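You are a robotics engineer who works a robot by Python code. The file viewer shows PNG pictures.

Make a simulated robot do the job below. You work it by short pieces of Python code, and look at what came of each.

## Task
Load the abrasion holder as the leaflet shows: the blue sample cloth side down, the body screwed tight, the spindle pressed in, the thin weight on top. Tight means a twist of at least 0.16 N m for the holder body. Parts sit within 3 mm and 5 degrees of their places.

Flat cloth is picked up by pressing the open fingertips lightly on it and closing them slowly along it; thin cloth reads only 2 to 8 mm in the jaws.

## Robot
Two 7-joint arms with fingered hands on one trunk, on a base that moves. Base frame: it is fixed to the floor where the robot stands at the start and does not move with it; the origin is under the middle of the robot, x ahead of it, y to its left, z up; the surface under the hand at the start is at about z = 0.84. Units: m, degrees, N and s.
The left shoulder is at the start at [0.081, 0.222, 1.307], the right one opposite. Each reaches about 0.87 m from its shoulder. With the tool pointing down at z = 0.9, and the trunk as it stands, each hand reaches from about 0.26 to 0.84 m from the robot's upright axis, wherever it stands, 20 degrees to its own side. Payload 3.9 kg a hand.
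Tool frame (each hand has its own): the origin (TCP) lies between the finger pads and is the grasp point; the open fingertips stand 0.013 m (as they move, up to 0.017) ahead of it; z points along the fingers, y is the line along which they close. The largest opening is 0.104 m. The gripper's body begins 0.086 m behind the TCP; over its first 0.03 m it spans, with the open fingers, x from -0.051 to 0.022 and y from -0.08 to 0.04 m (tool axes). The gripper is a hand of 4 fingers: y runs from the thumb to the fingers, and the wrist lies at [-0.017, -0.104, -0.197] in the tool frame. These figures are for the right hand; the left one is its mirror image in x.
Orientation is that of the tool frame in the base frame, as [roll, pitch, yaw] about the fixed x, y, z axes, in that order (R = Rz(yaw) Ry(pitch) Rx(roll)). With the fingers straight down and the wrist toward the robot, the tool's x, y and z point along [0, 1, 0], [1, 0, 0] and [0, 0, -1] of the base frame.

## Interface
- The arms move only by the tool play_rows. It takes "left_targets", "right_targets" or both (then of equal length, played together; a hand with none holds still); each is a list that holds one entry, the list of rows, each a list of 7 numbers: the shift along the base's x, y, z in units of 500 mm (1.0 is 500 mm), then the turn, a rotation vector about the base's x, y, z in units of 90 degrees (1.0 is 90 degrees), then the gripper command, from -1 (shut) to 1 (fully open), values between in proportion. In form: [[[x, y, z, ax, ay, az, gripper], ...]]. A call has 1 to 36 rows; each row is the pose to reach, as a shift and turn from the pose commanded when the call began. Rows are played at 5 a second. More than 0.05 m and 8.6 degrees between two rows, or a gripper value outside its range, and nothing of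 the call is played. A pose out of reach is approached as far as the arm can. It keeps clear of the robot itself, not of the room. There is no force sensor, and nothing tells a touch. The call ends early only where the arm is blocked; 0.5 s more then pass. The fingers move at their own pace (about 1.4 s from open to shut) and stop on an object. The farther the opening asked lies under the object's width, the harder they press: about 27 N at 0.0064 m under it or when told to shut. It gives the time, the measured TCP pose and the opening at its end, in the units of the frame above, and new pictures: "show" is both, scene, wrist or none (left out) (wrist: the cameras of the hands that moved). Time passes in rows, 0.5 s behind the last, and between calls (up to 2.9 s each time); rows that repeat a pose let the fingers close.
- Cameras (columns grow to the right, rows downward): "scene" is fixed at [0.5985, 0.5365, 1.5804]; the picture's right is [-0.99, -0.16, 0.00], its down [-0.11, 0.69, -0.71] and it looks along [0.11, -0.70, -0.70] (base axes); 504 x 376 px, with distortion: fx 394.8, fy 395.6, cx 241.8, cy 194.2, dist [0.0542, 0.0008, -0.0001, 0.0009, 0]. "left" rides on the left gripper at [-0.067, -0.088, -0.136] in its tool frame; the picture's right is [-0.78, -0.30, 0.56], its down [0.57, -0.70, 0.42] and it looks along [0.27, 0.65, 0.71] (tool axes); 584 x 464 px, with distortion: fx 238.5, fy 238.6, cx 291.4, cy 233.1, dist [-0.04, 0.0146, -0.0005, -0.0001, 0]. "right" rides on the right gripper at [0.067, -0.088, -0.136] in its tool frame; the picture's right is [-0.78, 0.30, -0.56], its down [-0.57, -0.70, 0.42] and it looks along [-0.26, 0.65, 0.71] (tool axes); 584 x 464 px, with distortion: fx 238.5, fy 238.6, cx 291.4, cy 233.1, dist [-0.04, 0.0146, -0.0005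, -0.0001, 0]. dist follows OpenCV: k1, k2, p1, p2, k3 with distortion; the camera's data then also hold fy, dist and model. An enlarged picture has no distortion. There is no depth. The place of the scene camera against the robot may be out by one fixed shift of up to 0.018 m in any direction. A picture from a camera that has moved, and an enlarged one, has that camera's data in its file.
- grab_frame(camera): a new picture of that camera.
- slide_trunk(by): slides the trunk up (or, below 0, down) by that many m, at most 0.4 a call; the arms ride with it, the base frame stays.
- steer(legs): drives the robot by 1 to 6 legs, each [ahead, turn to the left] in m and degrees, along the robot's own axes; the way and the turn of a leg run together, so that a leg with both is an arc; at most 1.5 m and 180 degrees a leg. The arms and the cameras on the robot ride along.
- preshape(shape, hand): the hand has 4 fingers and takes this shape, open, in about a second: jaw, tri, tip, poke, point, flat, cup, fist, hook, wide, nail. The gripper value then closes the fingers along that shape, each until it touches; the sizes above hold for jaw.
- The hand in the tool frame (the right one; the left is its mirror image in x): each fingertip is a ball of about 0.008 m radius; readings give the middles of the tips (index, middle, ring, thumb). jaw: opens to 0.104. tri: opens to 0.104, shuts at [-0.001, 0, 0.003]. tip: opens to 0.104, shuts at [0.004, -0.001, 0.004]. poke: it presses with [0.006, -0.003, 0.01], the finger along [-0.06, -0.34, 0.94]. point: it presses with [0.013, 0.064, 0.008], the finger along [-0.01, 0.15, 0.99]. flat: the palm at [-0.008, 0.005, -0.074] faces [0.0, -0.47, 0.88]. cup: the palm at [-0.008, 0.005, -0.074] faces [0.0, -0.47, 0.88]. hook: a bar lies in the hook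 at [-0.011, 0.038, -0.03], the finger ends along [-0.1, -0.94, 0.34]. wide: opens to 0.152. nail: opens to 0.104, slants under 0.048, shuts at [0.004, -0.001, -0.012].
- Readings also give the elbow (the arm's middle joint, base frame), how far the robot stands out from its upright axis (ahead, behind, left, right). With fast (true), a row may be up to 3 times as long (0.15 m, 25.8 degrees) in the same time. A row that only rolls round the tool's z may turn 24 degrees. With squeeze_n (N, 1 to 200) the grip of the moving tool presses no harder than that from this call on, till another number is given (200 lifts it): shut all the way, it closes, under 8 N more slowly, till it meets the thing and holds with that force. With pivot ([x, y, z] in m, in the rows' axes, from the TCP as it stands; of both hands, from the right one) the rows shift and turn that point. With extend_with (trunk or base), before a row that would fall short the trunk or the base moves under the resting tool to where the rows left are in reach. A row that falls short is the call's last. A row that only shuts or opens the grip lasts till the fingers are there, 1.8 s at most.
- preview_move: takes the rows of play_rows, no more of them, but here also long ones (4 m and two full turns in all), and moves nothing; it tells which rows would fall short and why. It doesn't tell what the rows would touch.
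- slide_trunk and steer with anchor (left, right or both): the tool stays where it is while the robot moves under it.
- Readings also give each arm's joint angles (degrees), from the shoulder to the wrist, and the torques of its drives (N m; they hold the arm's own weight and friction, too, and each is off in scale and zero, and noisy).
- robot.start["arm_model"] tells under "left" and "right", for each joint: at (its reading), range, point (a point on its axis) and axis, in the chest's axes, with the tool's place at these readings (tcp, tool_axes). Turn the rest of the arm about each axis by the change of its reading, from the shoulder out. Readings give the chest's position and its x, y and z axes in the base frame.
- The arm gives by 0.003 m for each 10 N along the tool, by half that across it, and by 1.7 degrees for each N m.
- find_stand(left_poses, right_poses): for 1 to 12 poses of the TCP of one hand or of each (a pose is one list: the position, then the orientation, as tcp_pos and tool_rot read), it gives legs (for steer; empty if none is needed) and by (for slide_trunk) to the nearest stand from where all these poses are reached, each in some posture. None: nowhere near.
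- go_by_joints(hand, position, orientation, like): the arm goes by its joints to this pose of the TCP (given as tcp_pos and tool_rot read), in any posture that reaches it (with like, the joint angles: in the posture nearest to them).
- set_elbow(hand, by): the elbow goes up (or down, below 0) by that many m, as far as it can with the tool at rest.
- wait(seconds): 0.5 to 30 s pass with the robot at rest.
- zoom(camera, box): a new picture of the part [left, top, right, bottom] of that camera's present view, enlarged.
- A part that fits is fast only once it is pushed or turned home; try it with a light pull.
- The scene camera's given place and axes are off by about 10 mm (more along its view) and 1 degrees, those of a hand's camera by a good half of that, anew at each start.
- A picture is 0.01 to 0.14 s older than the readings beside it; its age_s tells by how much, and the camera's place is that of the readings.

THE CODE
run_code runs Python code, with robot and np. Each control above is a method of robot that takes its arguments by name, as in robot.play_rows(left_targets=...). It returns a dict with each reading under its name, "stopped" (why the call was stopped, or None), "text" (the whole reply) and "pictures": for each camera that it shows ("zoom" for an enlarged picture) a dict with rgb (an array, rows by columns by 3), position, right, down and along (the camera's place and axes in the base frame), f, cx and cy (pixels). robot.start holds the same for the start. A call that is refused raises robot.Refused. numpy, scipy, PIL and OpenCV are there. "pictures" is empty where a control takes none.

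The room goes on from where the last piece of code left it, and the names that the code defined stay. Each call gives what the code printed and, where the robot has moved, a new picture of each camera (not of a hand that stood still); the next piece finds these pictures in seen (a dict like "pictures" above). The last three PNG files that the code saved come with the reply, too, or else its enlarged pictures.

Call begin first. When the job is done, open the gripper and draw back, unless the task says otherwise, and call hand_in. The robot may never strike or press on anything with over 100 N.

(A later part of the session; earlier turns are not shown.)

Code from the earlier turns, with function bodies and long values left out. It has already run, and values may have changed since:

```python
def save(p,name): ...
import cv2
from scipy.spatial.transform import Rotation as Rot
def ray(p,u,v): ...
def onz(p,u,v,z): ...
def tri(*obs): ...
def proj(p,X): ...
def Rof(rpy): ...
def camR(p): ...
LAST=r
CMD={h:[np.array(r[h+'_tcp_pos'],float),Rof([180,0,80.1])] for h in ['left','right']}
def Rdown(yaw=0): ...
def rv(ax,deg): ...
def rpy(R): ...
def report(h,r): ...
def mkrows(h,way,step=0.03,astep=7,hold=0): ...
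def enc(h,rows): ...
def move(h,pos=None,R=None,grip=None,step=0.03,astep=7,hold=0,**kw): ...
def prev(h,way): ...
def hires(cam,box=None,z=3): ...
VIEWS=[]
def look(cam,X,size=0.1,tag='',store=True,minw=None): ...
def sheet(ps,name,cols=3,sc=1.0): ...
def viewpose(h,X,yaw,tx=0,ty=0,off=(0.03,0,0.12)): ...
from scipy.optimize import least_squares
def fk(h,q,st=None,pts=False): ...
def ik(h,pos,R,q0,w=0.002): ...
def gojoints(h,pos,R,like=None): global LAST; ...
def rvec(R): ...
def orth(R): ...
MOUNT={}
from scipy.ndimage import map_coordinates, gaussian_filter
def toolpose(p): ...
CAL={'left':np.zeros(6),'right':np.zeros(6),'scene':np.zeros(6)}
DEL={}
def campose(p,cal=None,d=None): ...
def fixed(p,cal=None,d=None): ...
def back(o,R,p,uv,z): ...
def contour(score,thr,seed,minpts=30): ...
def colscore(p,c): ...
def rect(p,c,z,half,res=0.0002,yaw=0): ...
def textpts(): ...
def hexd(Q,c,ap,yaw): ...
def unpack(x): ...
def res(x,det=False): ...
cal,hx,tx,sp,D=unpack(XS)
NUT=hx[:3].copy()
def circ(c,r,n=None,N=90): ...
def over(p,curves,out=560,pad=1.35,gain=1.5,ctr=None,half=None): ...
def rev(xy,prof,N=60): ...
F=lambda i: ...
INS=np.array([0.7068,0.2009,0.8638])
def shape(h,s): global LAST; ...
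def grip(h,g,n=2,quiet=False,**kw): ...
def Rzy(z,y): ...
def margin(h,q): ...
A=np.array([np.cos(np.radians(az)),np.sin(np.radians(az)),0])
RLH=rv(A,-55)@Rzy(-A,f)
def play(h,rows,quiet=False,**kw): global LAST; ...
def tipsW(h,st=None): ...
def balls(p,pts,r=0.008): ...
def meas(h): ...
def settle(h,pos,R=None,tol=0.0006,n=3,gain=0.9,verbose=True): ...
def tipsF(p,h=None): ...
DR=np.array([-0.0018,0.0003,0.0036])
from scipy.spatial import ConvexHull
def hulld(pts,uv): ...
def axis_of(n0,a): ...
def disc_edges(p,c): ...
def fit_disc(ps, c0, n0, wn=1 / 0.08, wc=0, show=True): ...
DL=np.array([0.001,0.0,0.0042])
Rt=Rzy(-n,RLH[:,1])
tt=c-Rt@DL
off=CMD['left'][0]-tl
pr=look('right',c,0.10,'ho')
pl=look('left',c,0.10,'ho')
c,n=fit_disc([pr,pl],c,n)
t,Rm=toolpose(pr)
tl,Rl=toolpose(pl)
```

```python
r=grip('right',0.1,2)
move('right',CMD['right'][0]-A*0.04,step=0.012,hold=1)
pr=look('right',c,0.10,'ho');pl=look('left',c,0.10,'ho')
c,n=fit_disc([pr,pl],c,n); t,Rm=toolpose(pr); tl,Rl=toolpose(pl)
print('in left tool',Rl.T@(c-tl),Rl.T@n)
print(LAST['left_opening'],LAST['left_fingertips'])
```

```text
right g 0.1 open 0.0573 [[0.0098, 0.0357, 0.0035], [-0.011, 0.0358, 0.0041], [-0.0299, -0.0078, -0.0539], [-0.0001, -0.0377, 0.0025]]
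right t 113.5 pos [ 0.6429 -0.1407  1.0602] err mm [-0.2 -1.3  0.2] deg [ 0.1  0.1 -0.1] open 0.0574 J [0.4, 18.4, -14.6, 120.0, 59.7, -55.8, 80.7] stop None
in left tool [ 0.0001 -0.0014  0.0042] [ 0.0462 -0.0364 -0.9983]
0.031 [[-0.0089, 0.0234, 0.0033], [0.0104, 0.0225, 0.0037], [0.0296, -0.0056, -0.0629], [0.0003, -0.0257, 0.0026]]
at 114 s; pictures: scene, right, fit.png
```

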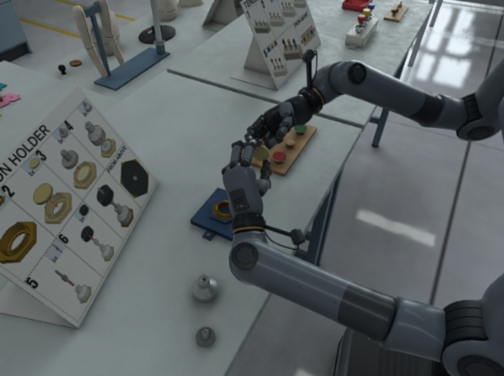

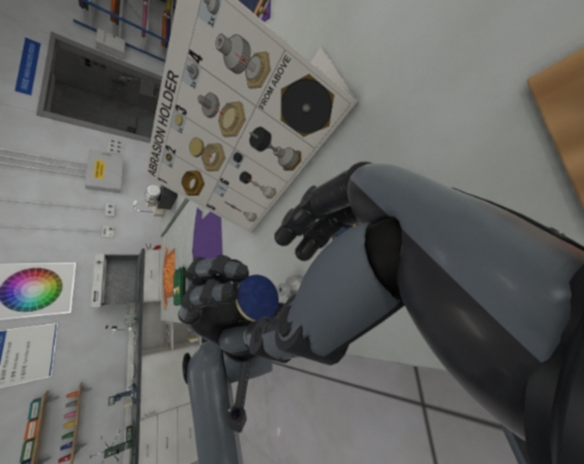

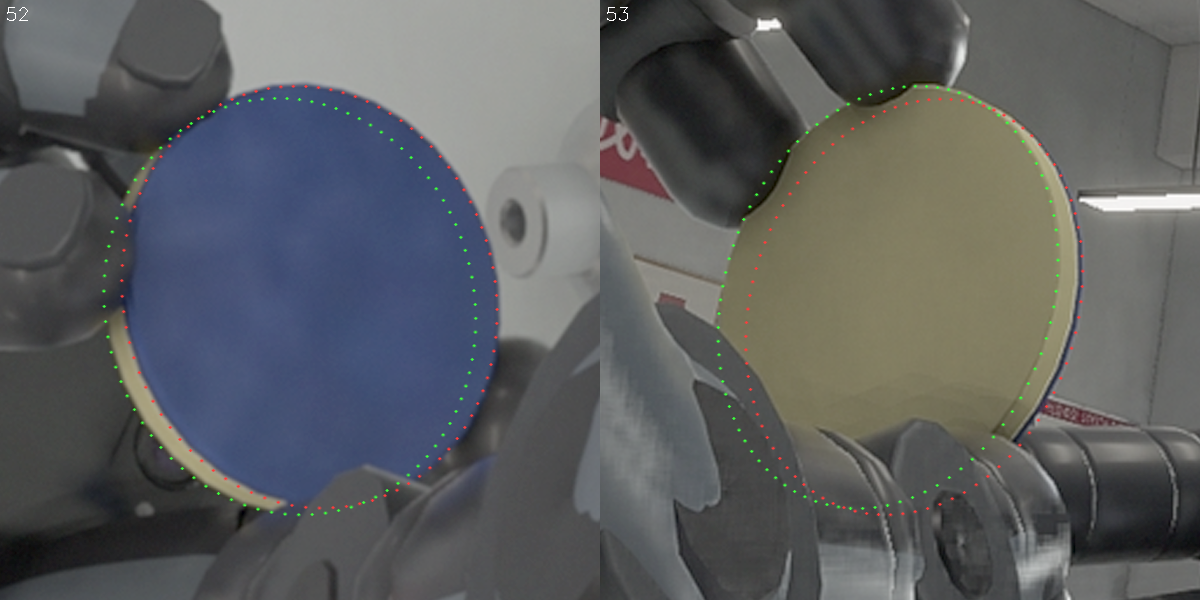

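```python
DLc=Rl.T@(c-tl); DLn=Rl.T@n
def camat(h,pos,R):
    mp,mR=MOUNT[h]; o=np.array(pos)+R@(mp+CAL[h][:3]); Rc=R@Rot.from_rotvec(CAL[h][3:]).as_matrix()@mR
    return dict(position=o,right=Rc[:,0],down=Rc[:,1],along=Rc[:,2],f=238.5,cx=291.4,cy=233.1)
OBS=(np.array([0.615,-0.215,0.945]),Rdown(15)@rv([1,0,0],-30))
cm=camat('right',*OBS); d=cm['position']-NUT
print(cm['position'],proj(cm,[NUT,NUT+[0,0,0.12]]),np.linalg.norm(d),np.degrees(np.arctan2(d[1],d[0])),np.degrees(np.arcsin(d[2]/np.linalg.norm(d))))
prev('right',[(np.array([0.60,-0.24,1.06]),OBS[1]),OBS])
move('right',CMD['right'][0]-A*0.05,step=0.025,quiet=True)
move('right',[0.59,-0.24,1.06],OBS[1],grip=-0.5)
move('right',*OBS)
RLN=Rdown(-75)
move('left',[NUT[0]-0.01,NUT[1]+0.01,0.99],RLN,step=0.02,astep=5)
move('left',[NUT[0],NUT[1],0.91],step=0.02,hold=1)
print(LAST['left_fingertips'])
```

```text
[ 0.4681 -0.1935  1.0205] [[193.4602 230.1488]
 [250.3447 150.7695]] 0.3178300883464513 -162.37804137836864 30.489065051100642
every row is in reach
right fingertips at the last pose, as now bent (base frame): [[0.644, -0.197, 0.96], [0.65, -0.217, 0.96], [0.591, -0.253, 0.988], [0.585, -0.223, 0.923]]
right t 118.1 pos [ 0.5894 -0.2401  1.0609] err mm [-0.6 -0.1  0.9] deg [-0.1  0.2  0.3] open 0.0261 J [-9.4, 43.7, -24.6, 139.4, 7.4, -43.3, 29.5] stop None
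right t 119.6 pos [ 0.6148 -0.2134  0.9433] err mm [-0.2  1.6 -1.7] deg [0.1 0.1 0.2] open 0.0261 J [-10.2, 30.4, -32.3, 119.3, -4.4, -29.1, 26.4] stop None
left t 123.7 pos [ 0.7201 -0.1017  0.9902] err mm [ 0.9 -1.2  0.2] deg [-0.  -0.2 -0.1] open 0.0307 J [45.0, 36.7, -46.4, 96.0, 65.6, -62.7, -12.8] stop None
left t 125.3 pos [ 0.7287 -0.112   0.9103] err mm [-0.5 -1.5  0.3] deg [ 0.  -0.  -0.1] open 0.0307 J [43.2, 30.5, -50.4, 83.9, 63.8, -55.0, -19.6] stop None
[[-0.0091, 0.0219, 0.0042], [0.0104, 0.0225, 0.0037], [0.0296, -0.0056, -0.0629], [0.0003, -0.0257, 0.0026]]
at 125 s; pictures: scene, right, left
```

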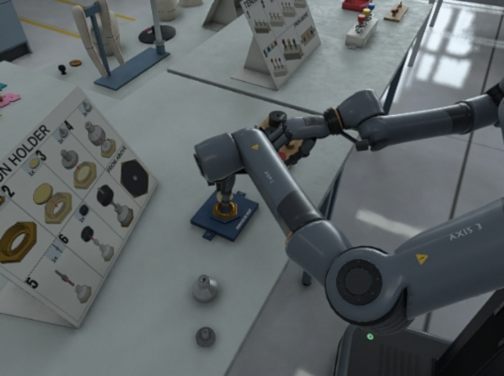

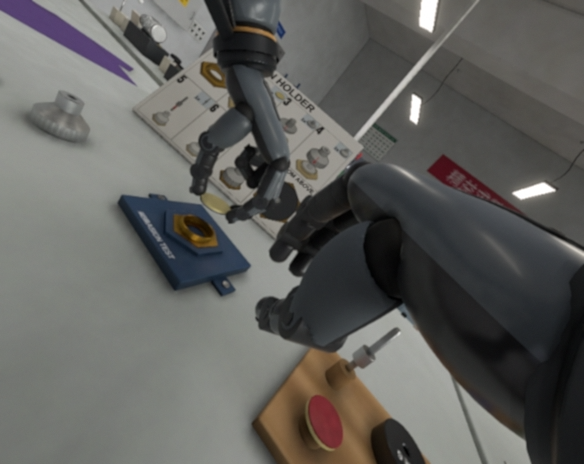

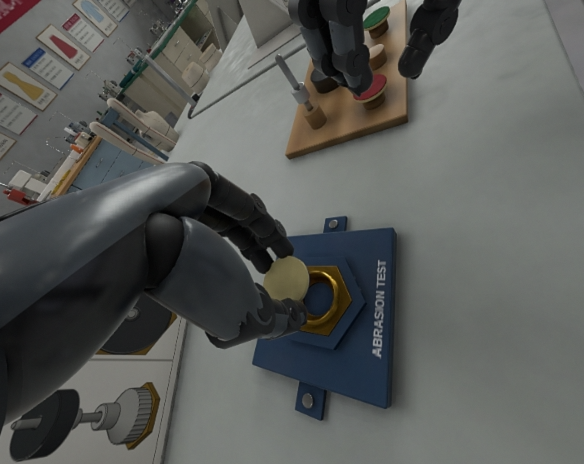

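```python
HX=hx.copy();TX=tx.copy()
_ref=VIEWS[1]
def _templ():
    out=[]
    for j in range(2):
        im,X=rect(_ref,[TX[2*j],TX[2*j+1]],TX[4],(0.011,0.005),0.0002,-19.4); out.append(im[...,0].astype(np.float32))
    return out
TEMPL=_templ()
def register(p,verbose=True,usehex=True):
    key=(p['cam'],p['t']); sc_=p['cam']=='scene'
    d0=np.zeros(6) if sc_ else DEL.get(key,np.zeros(6))
    obs=[]
    for j in range(2):
        im,X=rect(p,[TX[2*j],TX[2*j+1]],TX[4],(0.015,0.009),0.0002,-19.4)
        m=cv2.matchTemplate(im[...,0].astype(np.float32),TEMPL[j],cv2.TM_CCOEFF_NORMED);_,mx,_,(x,y)=cv2.minMaxLoc(m)
        if mx<0.7 or not(0<x<m.shape[1]-1 and 0<y<m.shape[0]-1): continue
        dx=(m[y,x-1]-m[y,x+1])/(2*(m[y,x-1]-2*m[y,x]+m[y,x+1])); dy=(m[y-1,x]-m[y+1,x])/(2*(m[y-1,x]-2*m[y,x]+m[y+1,x]))
        th,tw=TEMPL[j].shape
        Xw=np.array([map_coordinates(X[...,k],[[y+th/2+dy],[x+tw/2+dx]],order=1)[0] for k in range(3)])
        obs.append((j,proj(fixed(p),Xw)[0]))
    K=np.zeros((0,2))
    if usehex:
        im=p['rgb'].astype(float); s=gaussian_filter((im[...,0]-im[...,2])/(im[...,0]+im[...,2]+15),0.7)
        cs,_=cv2.findContours((s>0.15).astype(np.uint8),cv2.RETR_EXTERNAL,cv2.CHAIN_APPROX_NONE)
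        if cs:
            K=np.concatenate([k[:,0,:] for k in cs]).astype(float); gy,gx=np.gradient(s)
            for _ in range(3):
                co=[K[:,1],K[:,0]];v=map_coordinates(s,co,order=1);g=np.c_[map_coordinates(gx,co,order=1),map_coordinates(gy,co,order=1)]
                K=K+np.clip(-((v-0.15)/np.maximum((g**2).sum(1),1e-6))[:,None]*g,-0.7,0.7)
            o,R=campose(p); K=K[np.abs(hexd(back(o,R,p,K,HX[2]),HX[:3],HX[3],HX[4]))<0.002][::8]
    def f(x):
        o,R=campose(p,None,x); out=[np.r_[x[:3]/0.0004,x[3:]/np.radians(0.04)]]
        sn=(o[2]-HX[2])/np.linalg.norm(o-HX[:3])
        for j,uv in obs: out.append((back(o,R,p,uv,TX[4])[0,:2]-TX[2*j:2*j+2])/0.0001*sn)
        if len(K):
            v=hexd(back(o,R,p,K,HX[2]),HX[:3],HX[3],HX[4])/0.0002*sn; out.append(0.6*np.sign(v)*np.sqrt(np.log1p(v*v)))
        return np.concatenate(out)
    s=least_squares(f,d0,x_scale=1e-3); DEL[key]=s.x
    if verbose: print('  reg',p['cam'],len(obs),len(K),np.round(s.x[:3]*1e3,2),'cost',round(s.cost,1))
def truepose(p):
    t,R=p['tp'] if 'tp' in p else toolpose(p); d=DEL.get((p['cam'],p['t']),np.zeros(6)); return t+d[:3],Rot.from_rotvec(d[3:]).as_matrix()@R
FC=NUT+np.array([-0.014,0.005,0.005])
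def both(X,size=0.09,tag='',cams=('right','left')):
    out=[]
    for h in cams:
        q=look(h,FC,0.125,'reg'); register(q); out.append(look(h,X,size,tag))
    return out
X=CMD['left'][0]+CMD['left'][1]@DLc
pr,pl=both(X,0.08,'place')
c,n=fit_disc([pr,pl],X,CMD['left'][1]@DLn); tl,Rl=truepose(pl)
print('disc',c,n,'off',(c-NUT)*1e3,'in left tool',Rl.T@(c-tl),Rl.T@n,'tool-cmd',(tl-CMD['left'][0])*1e3)
```

```text
reg right 2 59 [ 0.27 -0.23  0.11] cost 5.8
  reg left 2 52 [-0.21 -0.14  0.23] cost 4.8
disc [ 0.7296 -0.1116  0.9041] [0.0083 0.0751 0.9971] off [ 0.4398 -1.0159 44.8501] in left tool [ 0.0007 -0.0004  0.0064] [ 0.0274 -0.069  -0.9972] tool-cmd [-0.1039 -1.5349  0.4805]
at 125 s; pictures: fit.png
```

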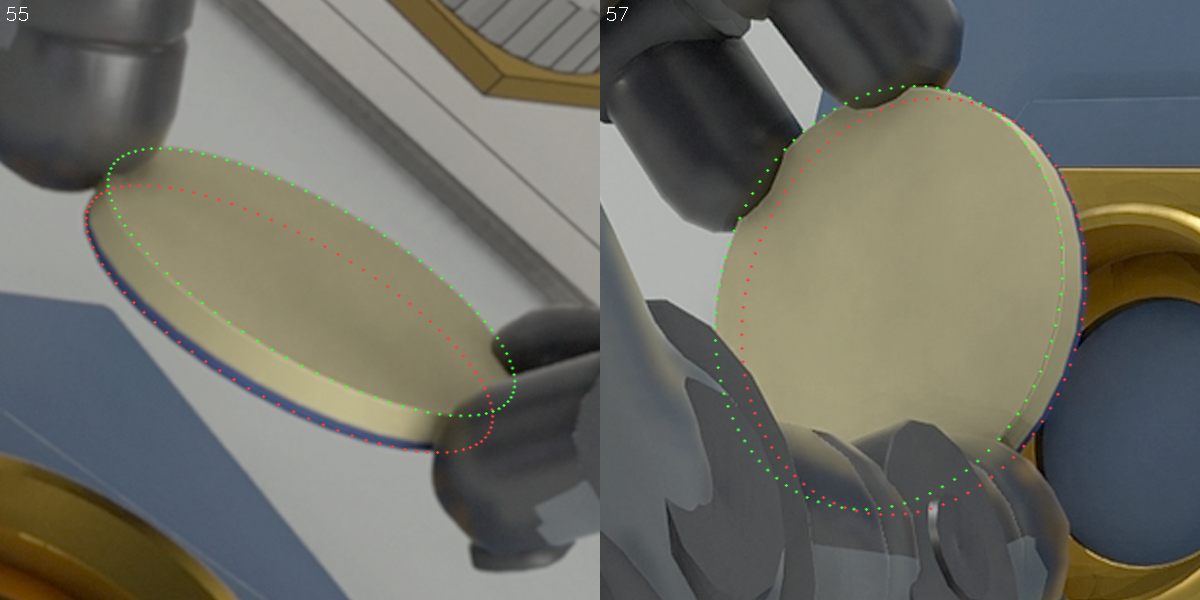

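```python
DLc=Rl.T@(c-tl); DLn=Rl.T@n
tgt=np.array([NUT[0],NUT[1],0.8735])
move('left',CMD['left'][0]+(tgt-c),step=0.006,hold=2)
pr,pl=both(tgt,0.08,'place')
c,n=fit_disc([pr,pl],tgt,n); tl,Rl=truepose(pl)
print('disc',c,n,'off',(c-NUT)*1e3,'in left tool',Rl.T@(c-tl),Rl.T@n,'tool-cmd',(tl-CMD['left'][0])*1e3)
cv=[circ(c-0.002*n,0.019,n),circ(c+0.002*n,0.019,n)]+rev(NUT,[(0.020,0.8658)])
sheet([over(p,cv,700,1.7,1.6) for p in (pr,pl)],'fit.png',3)
```

```text
left t 127.1 pos [ 0.7302 -0.1105  0.879 ] err mm [ 1.5 -1.  -0.4] deg [ 0.  -0.  -0.1] open 0.0303 J [42.2, 28.4, -51.5, 79.5, 63.6, -51.9, -22.5] stop None
  reg right 2 47 [ 0.25 -0.24  0.15] cost 5.5
  reg left 2 45 [-0.63  0.12 -0.46] cost 8.3
disc [ 0.724  -0.1117  0.8748] [-0.3639  0.0254  0.9311] off [-5.1594 -1.2017 15.6063] in left tool [-0.0054 -0.0006  0.0044] [-0.3444 -0.1174 -0.9314] tool-cmd [ 0.6318 -1.4266 -0.266 ]
at 127 s; pictures: scene, left, fit.png
```

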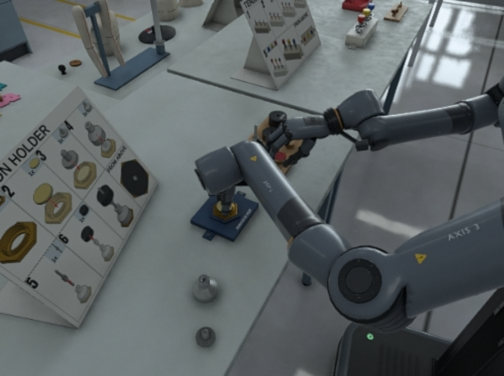

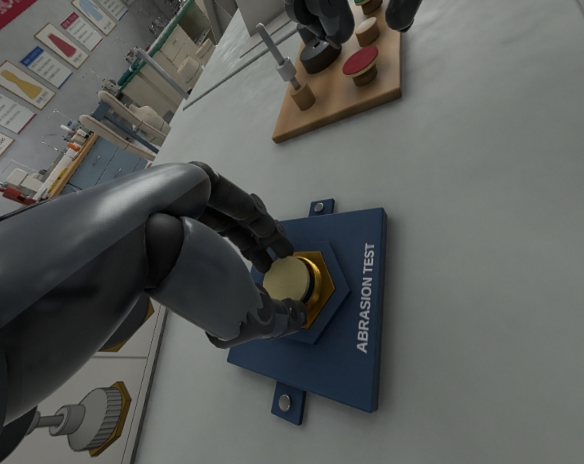

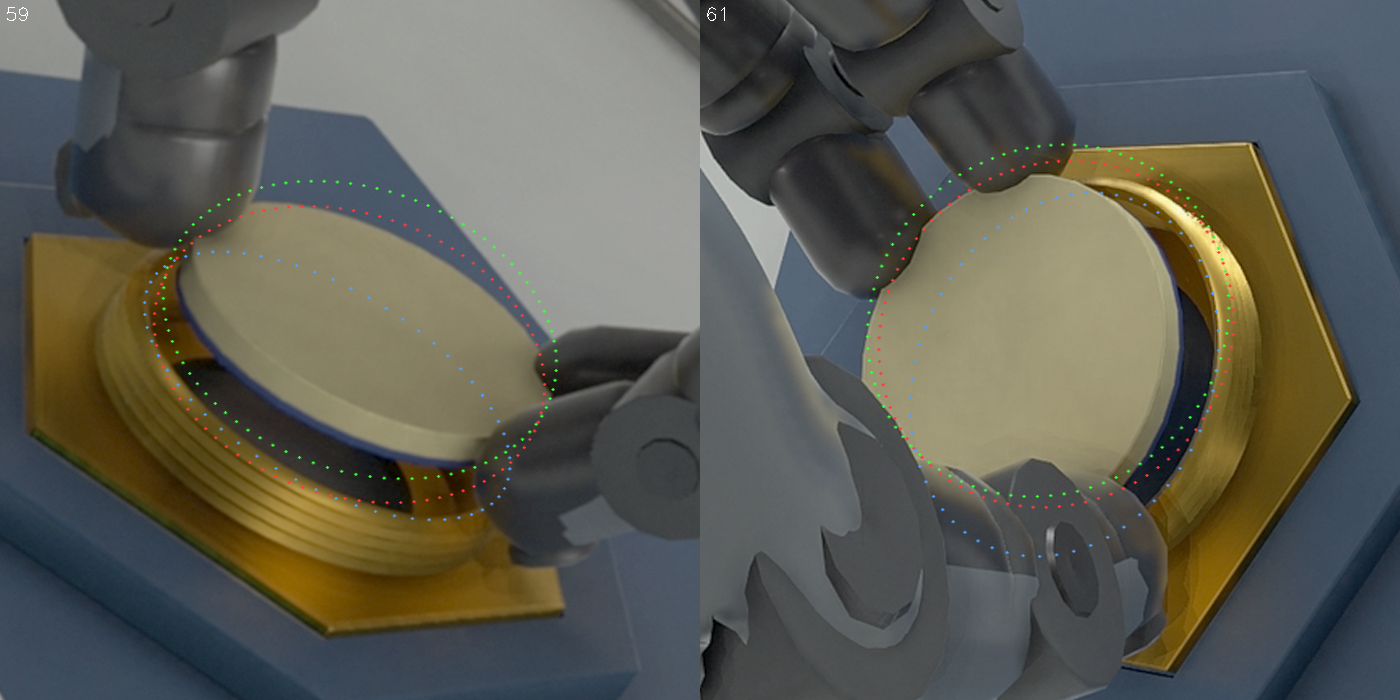

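```python
def disc_edges(p,c):
    im=gaussian_filter(p['rgb'].astype(float),(0.7,0.7,0));r,g,b=im[...,0],im[...,1],im[...,2];s=r+g+b+15
    seed=proj(fixed(p),c)[0]; i,j=int(seed[1]),int(seed[0])
    sy=(np.minimum(r,g*1.05)-b)/s; m=np.median(sy[i-8:i+8,j-8:j+8]); br=np.median(b[i-8:i+8,j-8:j+8])
    sc=np.minimum(np.minimum(sy/m-0.55,(1.55-sy/m)),b/br-0.55)
    mk=cv2.morphologyEx((sc>0).astype(np.uint8),cv2.MORPH_OPEN,np.ones((5,5),np.uint8)); mk=cv2.dilate(mk,np.ones((3,3),np.uint8))
    sc=np.where(mk>0,sc,np.minimum(sc,-0.01))
    return 'foam',contour(np.clip(sc,-0.4,0.4),0,seed)
c,n=fit_disc([pr,pl],tl+Rl@DLc,Rl@DLn)
print('disc',c,n,'off',(c-NUT)*1e3,'in left tool',Rl.T@(c-tl),Rl.T@n,'pred',(tl+Rl@DLc-NUT)*1e3)
cv=[circ(c-0.002*n,0.019,n),circ(c+0.002*n,0.019,n)]+rev(NUT,[(0.020,0.8658)])
sheet([over(p,cv,700,1.7,1.6) for p in (pr,pl)],'fit.png',3)
```

```text
disc [ 0.7299 -0.1104  0.8726] [-0.0037  0.0735  0.9973] off [ 0.7162  0.1967 13.3529] in left tool [ 0.0007 -0.0005  0.0066] [ 0.0161 -0.071  -0.9973] pred [ 0.7396  0.1126 13.553 ]
at 127 s; pictures: fit.png
```

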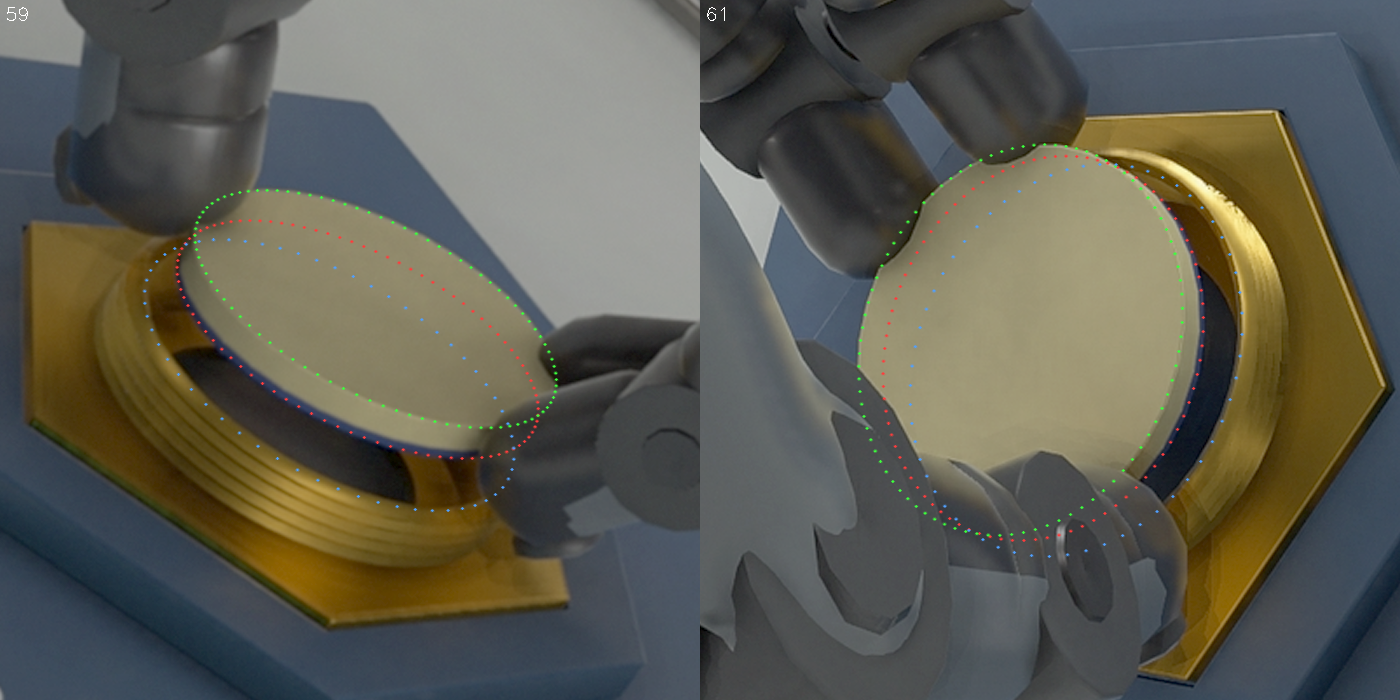

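```python
move('left',CMD['left'][0]+np.array([-0.0006,-0.0002,-0.0023]),step=0.002,hold=2)
pr,pl=both(c,0.08,'place')
tl,Rl=truepose(pl)
c,n=fit_disc([pr,pl],tl+Rl@DLc,n)
print('disc',c,n,'off',(c-NUT)*1e3,'in left tool',Rl.T@(c-tl),Rl.T@n,'tool-cmd',(tl-CMD['left'][0])*1e3,LAST['left_fingertips'])
cv=[circ(c-0.002*n,0.019,n),circ(c+0.002*n,0.019,n)]+rev(NUT,[(0.020,0.8658)])
sheet([over(p,cv,600,1.7,1.6) for p in (pr,pl)],'fit.png',3)
```

```text
left t 128.0 pos [ 0.7285 -0.1111  0.8785] err mm [ 0.4 -1.4  1.4] deg [-0.1 -0.1 -0. ] open 0.029 J [42.0, 28.4, -51.6, 79.7, 63.4, -51.8, -22.4] stop None
  reg right 2 47 [ 0.19 -0.28  0.1 ] cost 5.4
  reg left 2 43 [-0.08  0.61 -0.25] cost 6.4
disc [ 0.7292 -0.1105  0.8719] [-0.0585  0.0675  0.996 ] off [ 0.0159  0.0053 12.6589] in left tool [ 0.0007 -0.0007  0.0067] [-0.0376 -0.0778 -0.9963] tool-cmd [ 0.5447 -1.6082  1.4336] [[-0.0091, 0.0219, 0.0042], [0.0111, 0.0211, 0.0028], [0.0296, -0.0056, -0.0629], [0.0003, -0.0257, 0.0026]]
at 128 s; pictures: scene, fit.png
```

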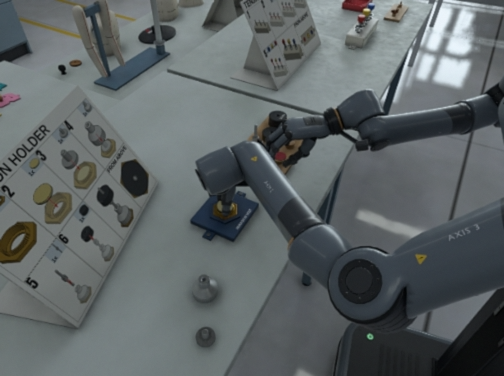

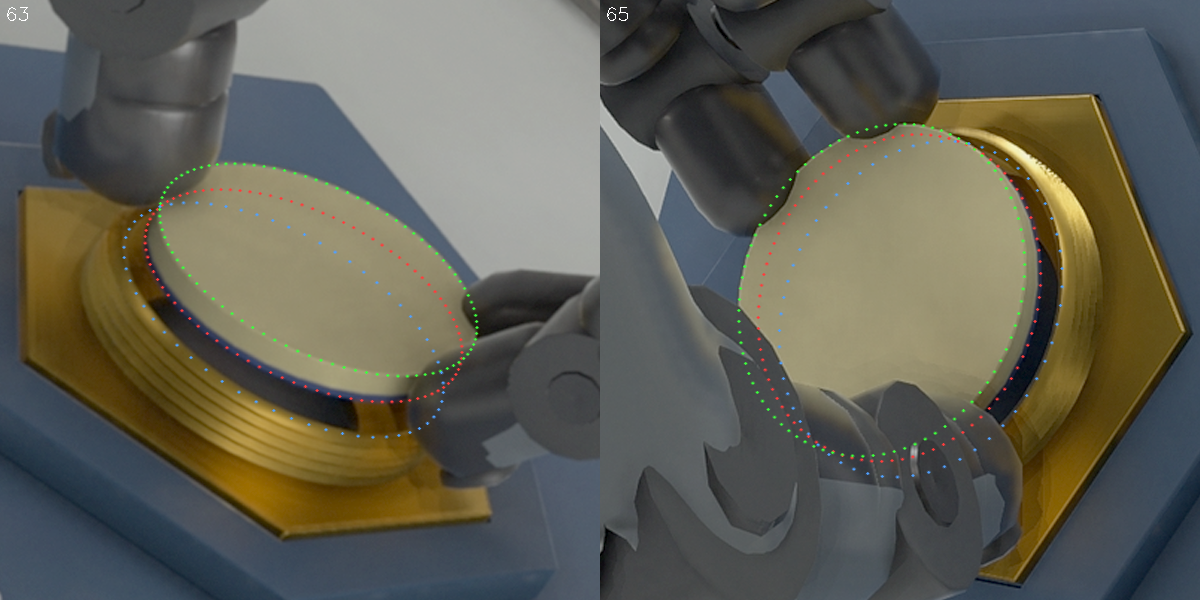

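```python
grip('left',-0.05,2)
move('left',CMD['left'][0]+[0,0,0.06],step=0.015,hold=1)
pr,pl=both(NUT,0.08,'place')
cv=rev(NUT,[(0.019,0.8595),(0.020,0.8658)])
sheet([over(p,cv,600,1.7,1.6) for p in (pr,pl)],'fit.png',3)
```

```text
left g -0.05 open 0.0491 [[-0.01, 0.0318, 0.0035], [0.0111, 0.0332, 0.0037], [0.0299, -0.0062, -0.0539], [-0.0004, -0.0326, 0.0034]]
left t 130.8 pos [ 0.7291 -0.1095  0.9382] err mm [1.  0.2 1.1] deg [ 0.  -0.1 -0.1] open 0.0491 J [44.4, 32.8, -49.9, 87.7, 64.7, -57.0, -17.1] stop None
  reg right 2 58 [ 0.2  -0.36  0.03] cost 4.7
  reg left 2 68 [-0.49 -0.72 -0.2 ] cost 5.9
at 131 s; pictures: scene, left, fit.png
```

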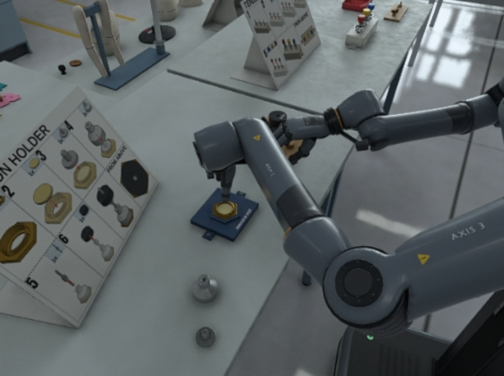

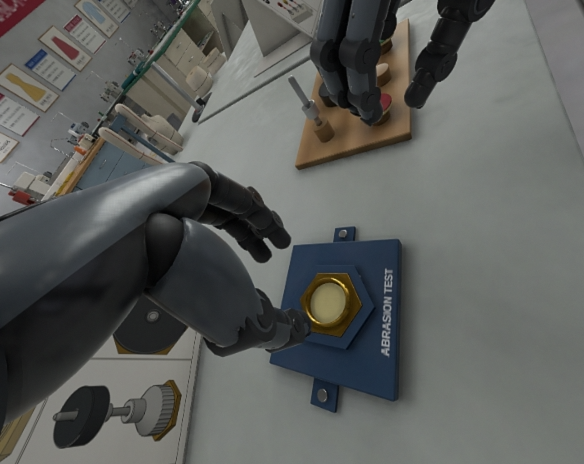

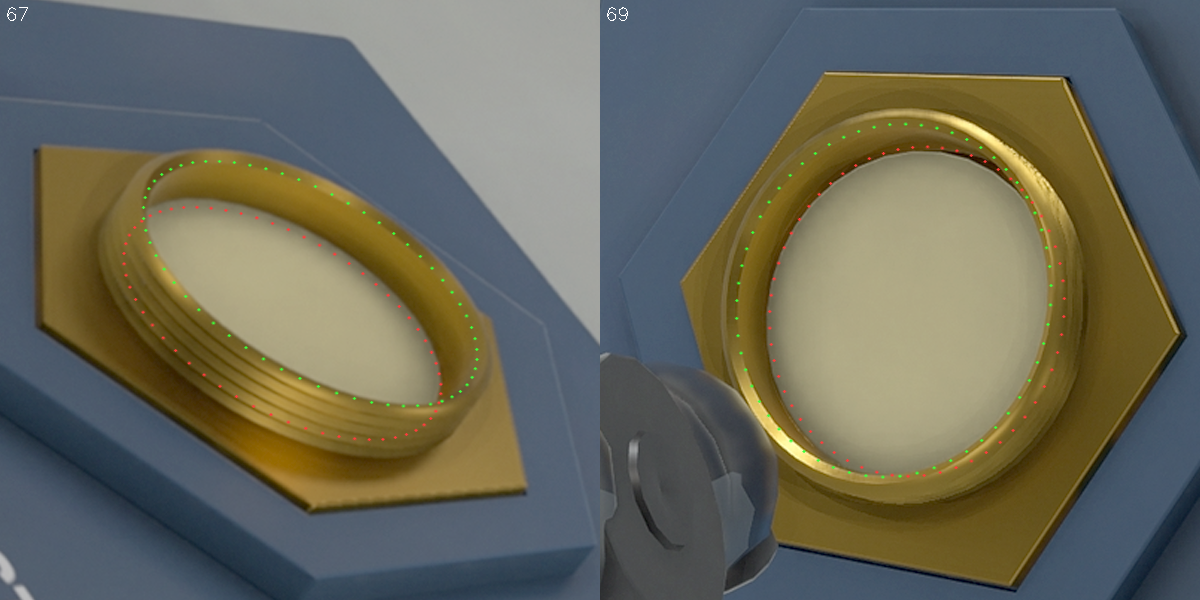

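```python
from scipy.optimize import minimize
def model_pts(q,c,n,circs,lines):
    P=[];T=[]
    v=q['position']-c; side=np.cross(n,v); side/=np.linalg.norm(side); fr=np.cross(side,n)
    for r,dz,arc in circs:   # arc: all, near, far
        t=np.linspace(0,2*np.pi,max(24,int(r*5000)),endpoint=False)
        if arc=='near': t=t[np.cos(t)>0]
        if arc=='far': t=t[np.cos(t)<0]
        P.append(c+dz*n+r*(np.cos(t)[:,None]*fr+np.sin(t)[:,None]*side));T.append(-np.sin(t)[:,None]*fr+np.cos(t)[:,None]*side)
    for r,za,zb in lines:
        z=np.linspace(za,zb,max(4,int(abs(zb-za)*1000)))
        for s in(-1,1): P.append(c+z[:,None]*n+s*r*side);T.append(np.tile(n,(len(z),1)))
    P=np.concatenate(P);T=np.concatenate(T);uv=proj(q,P);tg=proj(q,P+T*1e-4)-uv;tg/=np.linalg.norm(tg,axis=1)[:,None]
    return P,uv,np.c_[tg[:,1],-tg[:,0]]
def fit_rev(ps,c0,n0,circs,lines=(),free_n=True,sigs=(0.0006,0.0003,0.00015),fixz=False,show='fit.png',pad=1.3,extra=()):
    Q=[fixed(p) for p in ps]; x=np.zeros(5); c0=np.array(c0,float)
    for sig in sigs:
        G=[]
        for q in Q:
            s=max(0.7,sig*q['f']/np.linalg.norm(c0-q['position'])); g=np.sqrt(q['rgb'].astype(float).mean(2))
            G.append((gaussian_filter(g,s,order=(0,1))*s,gaussian_filter(g,s,order=(1,0))*s))
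        def un(x): return c0+x[:3]*1e-3*np.array([1,1,0 if fixz else 1]),(axis_of(n0,x[3:]*0.02) if free_n else np.array(n0,float))
        def f(x):
            c,n=un(x);t=0
            for q,(gx,gy) in zip(Q,G):
                P,uv,nr=model_pts(q,c,n,circs,lines);co=[uv[:,1],uv[:,0]]
                t+=np.mean(np.tanh(np.abs(map_coordinates(gx,co,order=1)*nr[:,0]+map_coordinates(gy,co,order=1)*nr[:,1])/0.4))
            return -t+0.0005*(x@x)
        x=minimize(f,x,method='Nelder-Mead',options=dict(initial_simplex=np.r_[[x],x+np.eye(5)*sig*1500],xatol=0.02,fatol=1e-5,maxfev=700)).x
    c,n=un(x)
    if show: sheet([over(p,[model_pts(q,c,n,circs,lines)[0]]+list(extra),600,pad,1.6) for p,q in zip(ps,Q)],show,3)
    return c,n
INSM=[(0.0188,0.006,'all'),(0.0188,0.0,'near'),(0.0046,0.024,'all')];INSL=[(0.006,0.008,0.021)]
UP=np.array([0,0,1.])
ci,_=fit_rev([VIEWS[i] for i in(12,14,16)],[INS[0],INS[1],0.840],UP,INSM,INSL,free_n=False,show='a.png'); print(ci)
RI=Rdown(-35); OI=np.array([0.0005,0.002,0.0035])
TI=np.array([ci[0],ci[1],0.8578])-RI@OI
move('left',CMD['left'][0]+[0,0,0.04],quiet=True)
move('left',TI+[0,0,0.11],RI,grip=-0.3,quiet=True)
move('left',TI+[0,0,0.025],step=0.02,hold=2)
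p=look('left',ci+[0,0,0.015],0.09,'ins')
sheet([over(p,[model_pts(fixed(p),ci,UP,INSM,INSL)[0]]+balls(p,tipsF(p)[[0,1,3]]),600,1.2,1.6),look('scene',ci+[0,0,0.02],0.12)],'b.png')
print(tipsF(p),LAST['left_fingertips'])
```

```text
[0.707  0.2012 0.8397]
left t 135.8 pos [0.7047 0.2026 0.8848] err mm [-0.3  0.6 -1.5] deg [ 0.1  0.  -0.1] open 0.0355 J [4.7, 63.1, -28.7, 107.6, 51.8, -41.5, 7.9] stop None
[[0.7217 0.1791 0.8815]
 [0.733  0.1958 0.8822]
 [0.7174 0.2299 0.9399]
 [0.6833 0.2175 0.8835]] [[-0.0092, 0.0267, 0.0044], [0.0109, 0.0263, 0.0037], [0.0299, -0.0062, -0.0539], [0.0, -0.0268, 0.0025]]
at 136 s; pictures: scene, left, a.png, b.png
```

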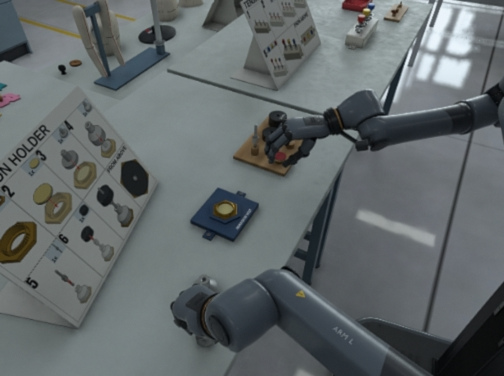

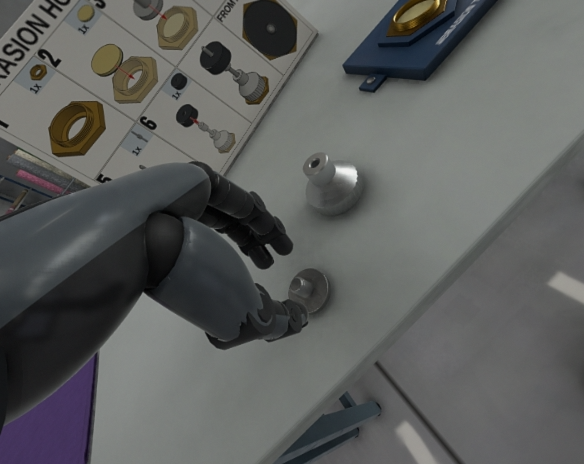

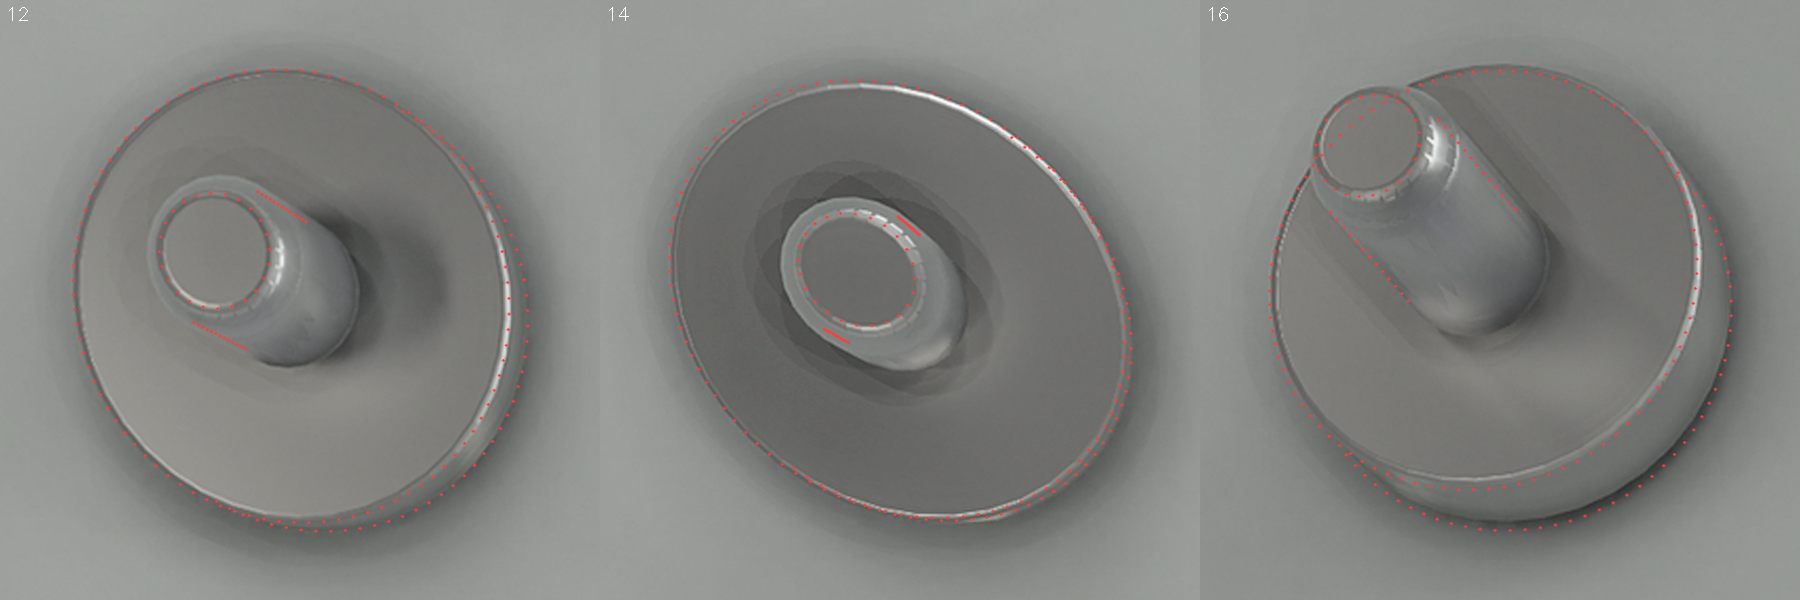

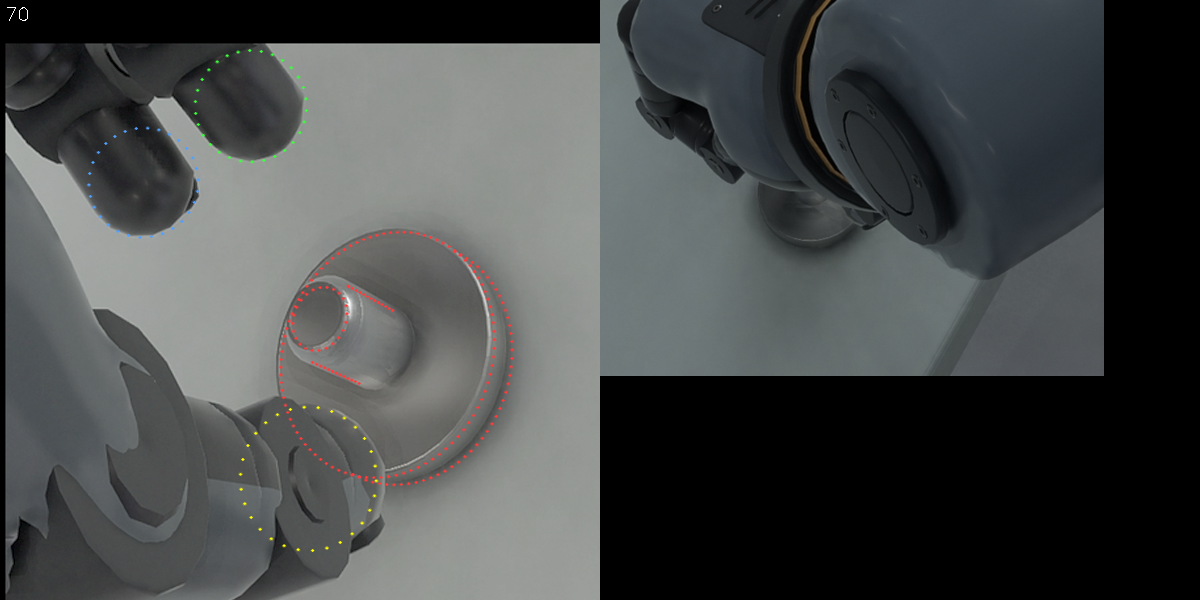

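```python
move('left',TI+[0,0,0.001],step=0.008,hold=2)
r=grip('left',-1,4,squeeze_n=6)
p=look('left',ci+[0,0,0.015],0.08,'ins')
sheet([over(p,[model_pts(fixed(p),ci,UP,INSM,INSL)[0]]+balls(p,tipsF(p)[[0,1,3]]),600,1.2,1.6),look('right',ci+[0,0,0.02],0.1)],'b.png')
print(tipsF(p))
```

```text
left t 137.2 pos [0.7047 0.2017 0.8618] err mm [-0.3 -0.3 -0.5] deg [ 0.1  0.  -0.1] open 0.0355 J [5.0, 60.6, -30.5, 104.4, 50.1, -39.6, 6.8] stop None
left g -1 open 0.0016 [[-0.0072, 0.0073, 0.005], [0.0115, 0.0091, 0.0044], [0.0295, -0.0061, -0.0615], [-0.0005, -0.0129, 0.0033]]
[[0.7072 0.1918 0.8567]
 [0.7194 0.206  0.8573]
 [0.7174 0.2293 0.9233]
 [0.6945 0.2089 0.8584]]
at 140 s; pictures: scene, left, b.png
```

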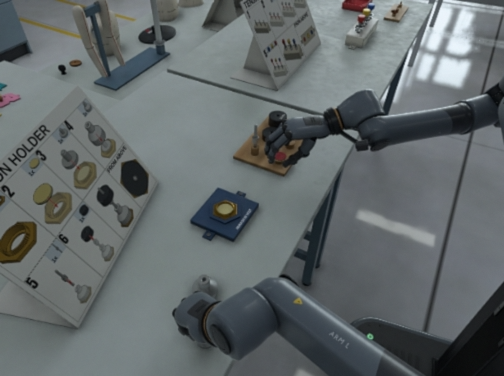

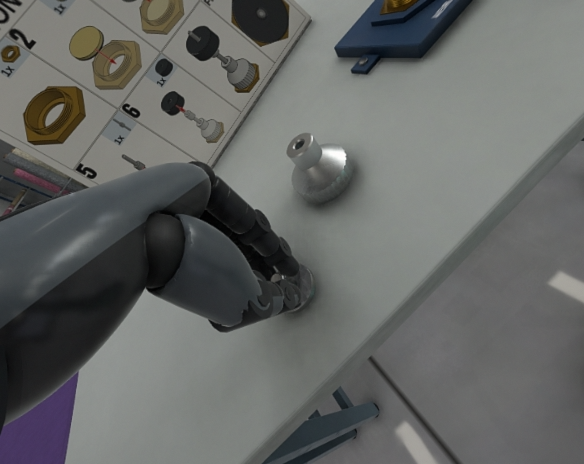

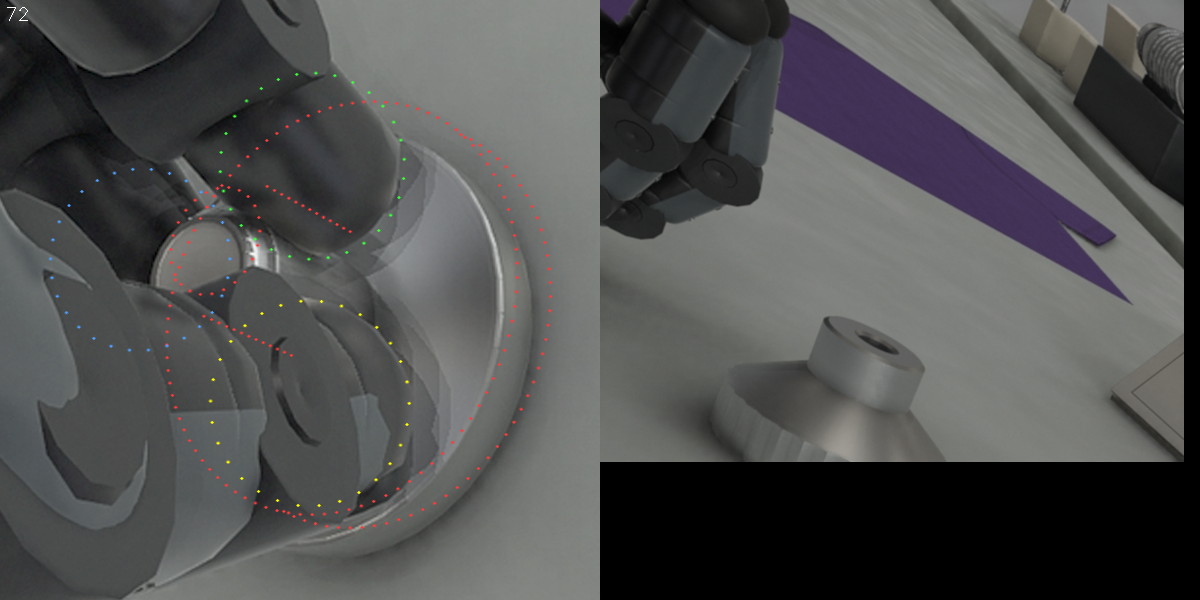

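```python
move('left',CMD['left'][0]+[0,0,0.02],step=0.005,hold=1)
X=CMD['left'][0]+[0,0,-0.012]
p=look('left',X,0.08,'ins')
sheet([p,look('right',X,0.1),look('scene',X,0.1)],'b.png')
print(LAST['left_fingertips'])
```

```text
left t 140.9 pos [0.7045 0.2006 0.8822] err mm [-0.5 -1.4 -0.1] deg [ 0.1  0.  -0.1] open 0.002 J [4.7, 62.7, -28.9, 107.4, 51.2, -41.4, 8.0] stop None
[[-0.0072, 0.0073, 0.005], [0.0115, 0.0091, 0.0044], [0.0298, -0.0048, -0.0636], [-0.0005, -0.0129, 0.0033]]
at 141 s; pictures: scene, left, b.png
```

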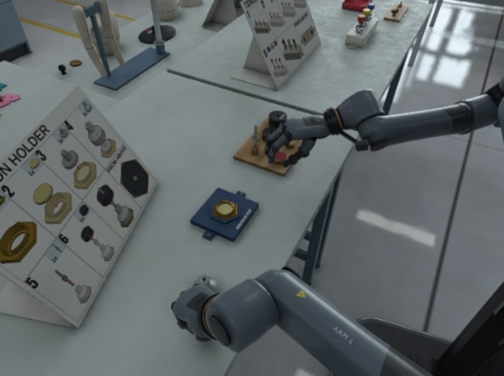

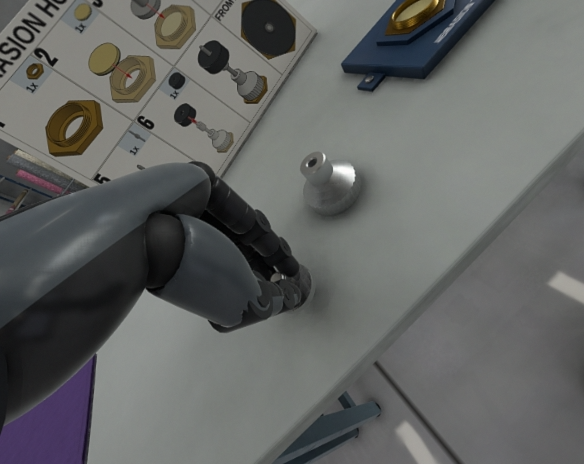

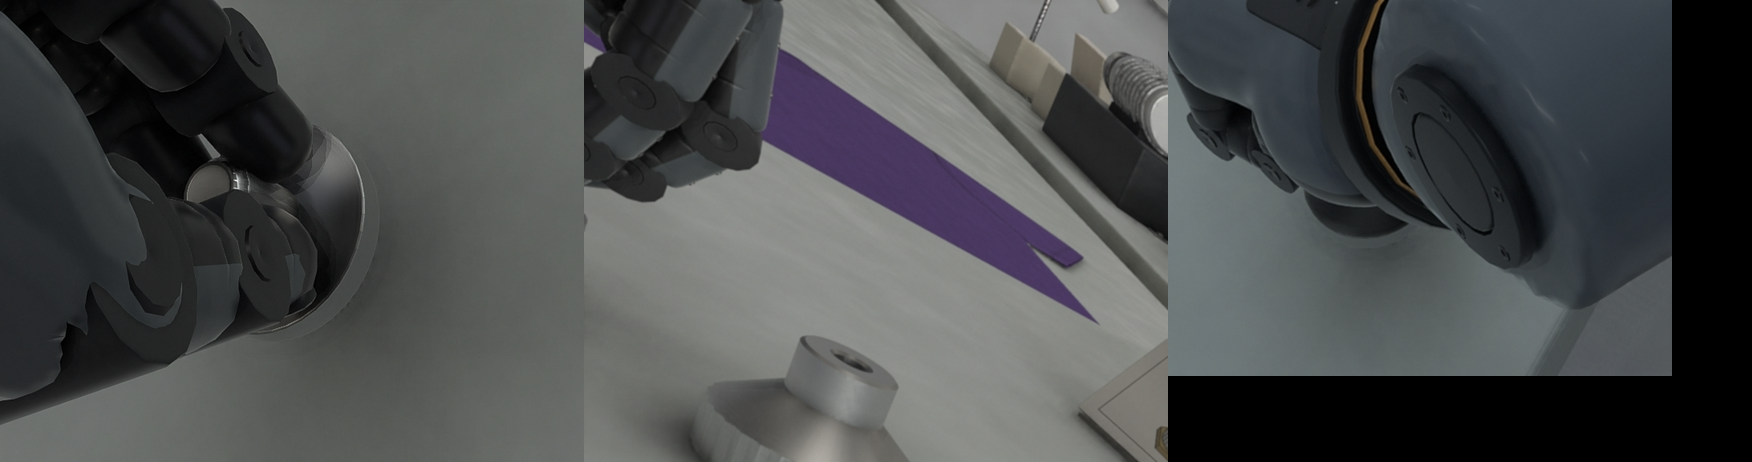

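```python
move('left',CMD['left'][0]+[0,0,0.075],step=0.015,quiet=True)
move('left',[NUT[0],NUT[1],0.955],RLN,step=0.02,astep=5,quiet=True)
move('left',[NUT[0],NUT[1],0.899],step=0.012,hold=2)
X=CMD['left'][0]+[0,0,-0.015]
pr,pl=both(X,0.075,'ins')
tl,Rl=truepose(pl)
c0=tl+Rl@np.array([0.0015,-0.0008,0.0215])
INSM=[(0.0188,0.006,'all'),(0.0188,0.0003,'near'),(0.0046,0.024,'all')];INSL=[(0.0065,0.008,0.021)]
c,n=fit_rev([pr,pl],c0,UP,INSM,(),pad=1.6)
print(c,n,'off',(c-NUT)*1e3,'in tool',Rl.T@(c-tl),Rl.T@n)
```

```text
left t 147.5 pos [ 0.7301 -0.1122  0.8992] err mm [ 0.9 -1.7  0.2] deg [ 0.1 -0.1  0.2] open 0.002 J [43.3, 29.8, -51.5, 82.1, 63.7, -53.6, -20.0] stop None
  reg right 2 56 [ 0.21 -0.39 -0.01] cost 4.9
  reg left 2 57 [-0.1   0.01 -0.58] cost 3.9
[ 0.7327 -0.1113  0.8772] [-0.0083 -0.0441  0.999 ] off [ 3.508  -0.7501 17.9892] in tool [ 0.0031 -0.0003  0.0216] [-0.0188  0.0378 -0.9991]
at 148 s; pictures: scene, left, fit.png
```

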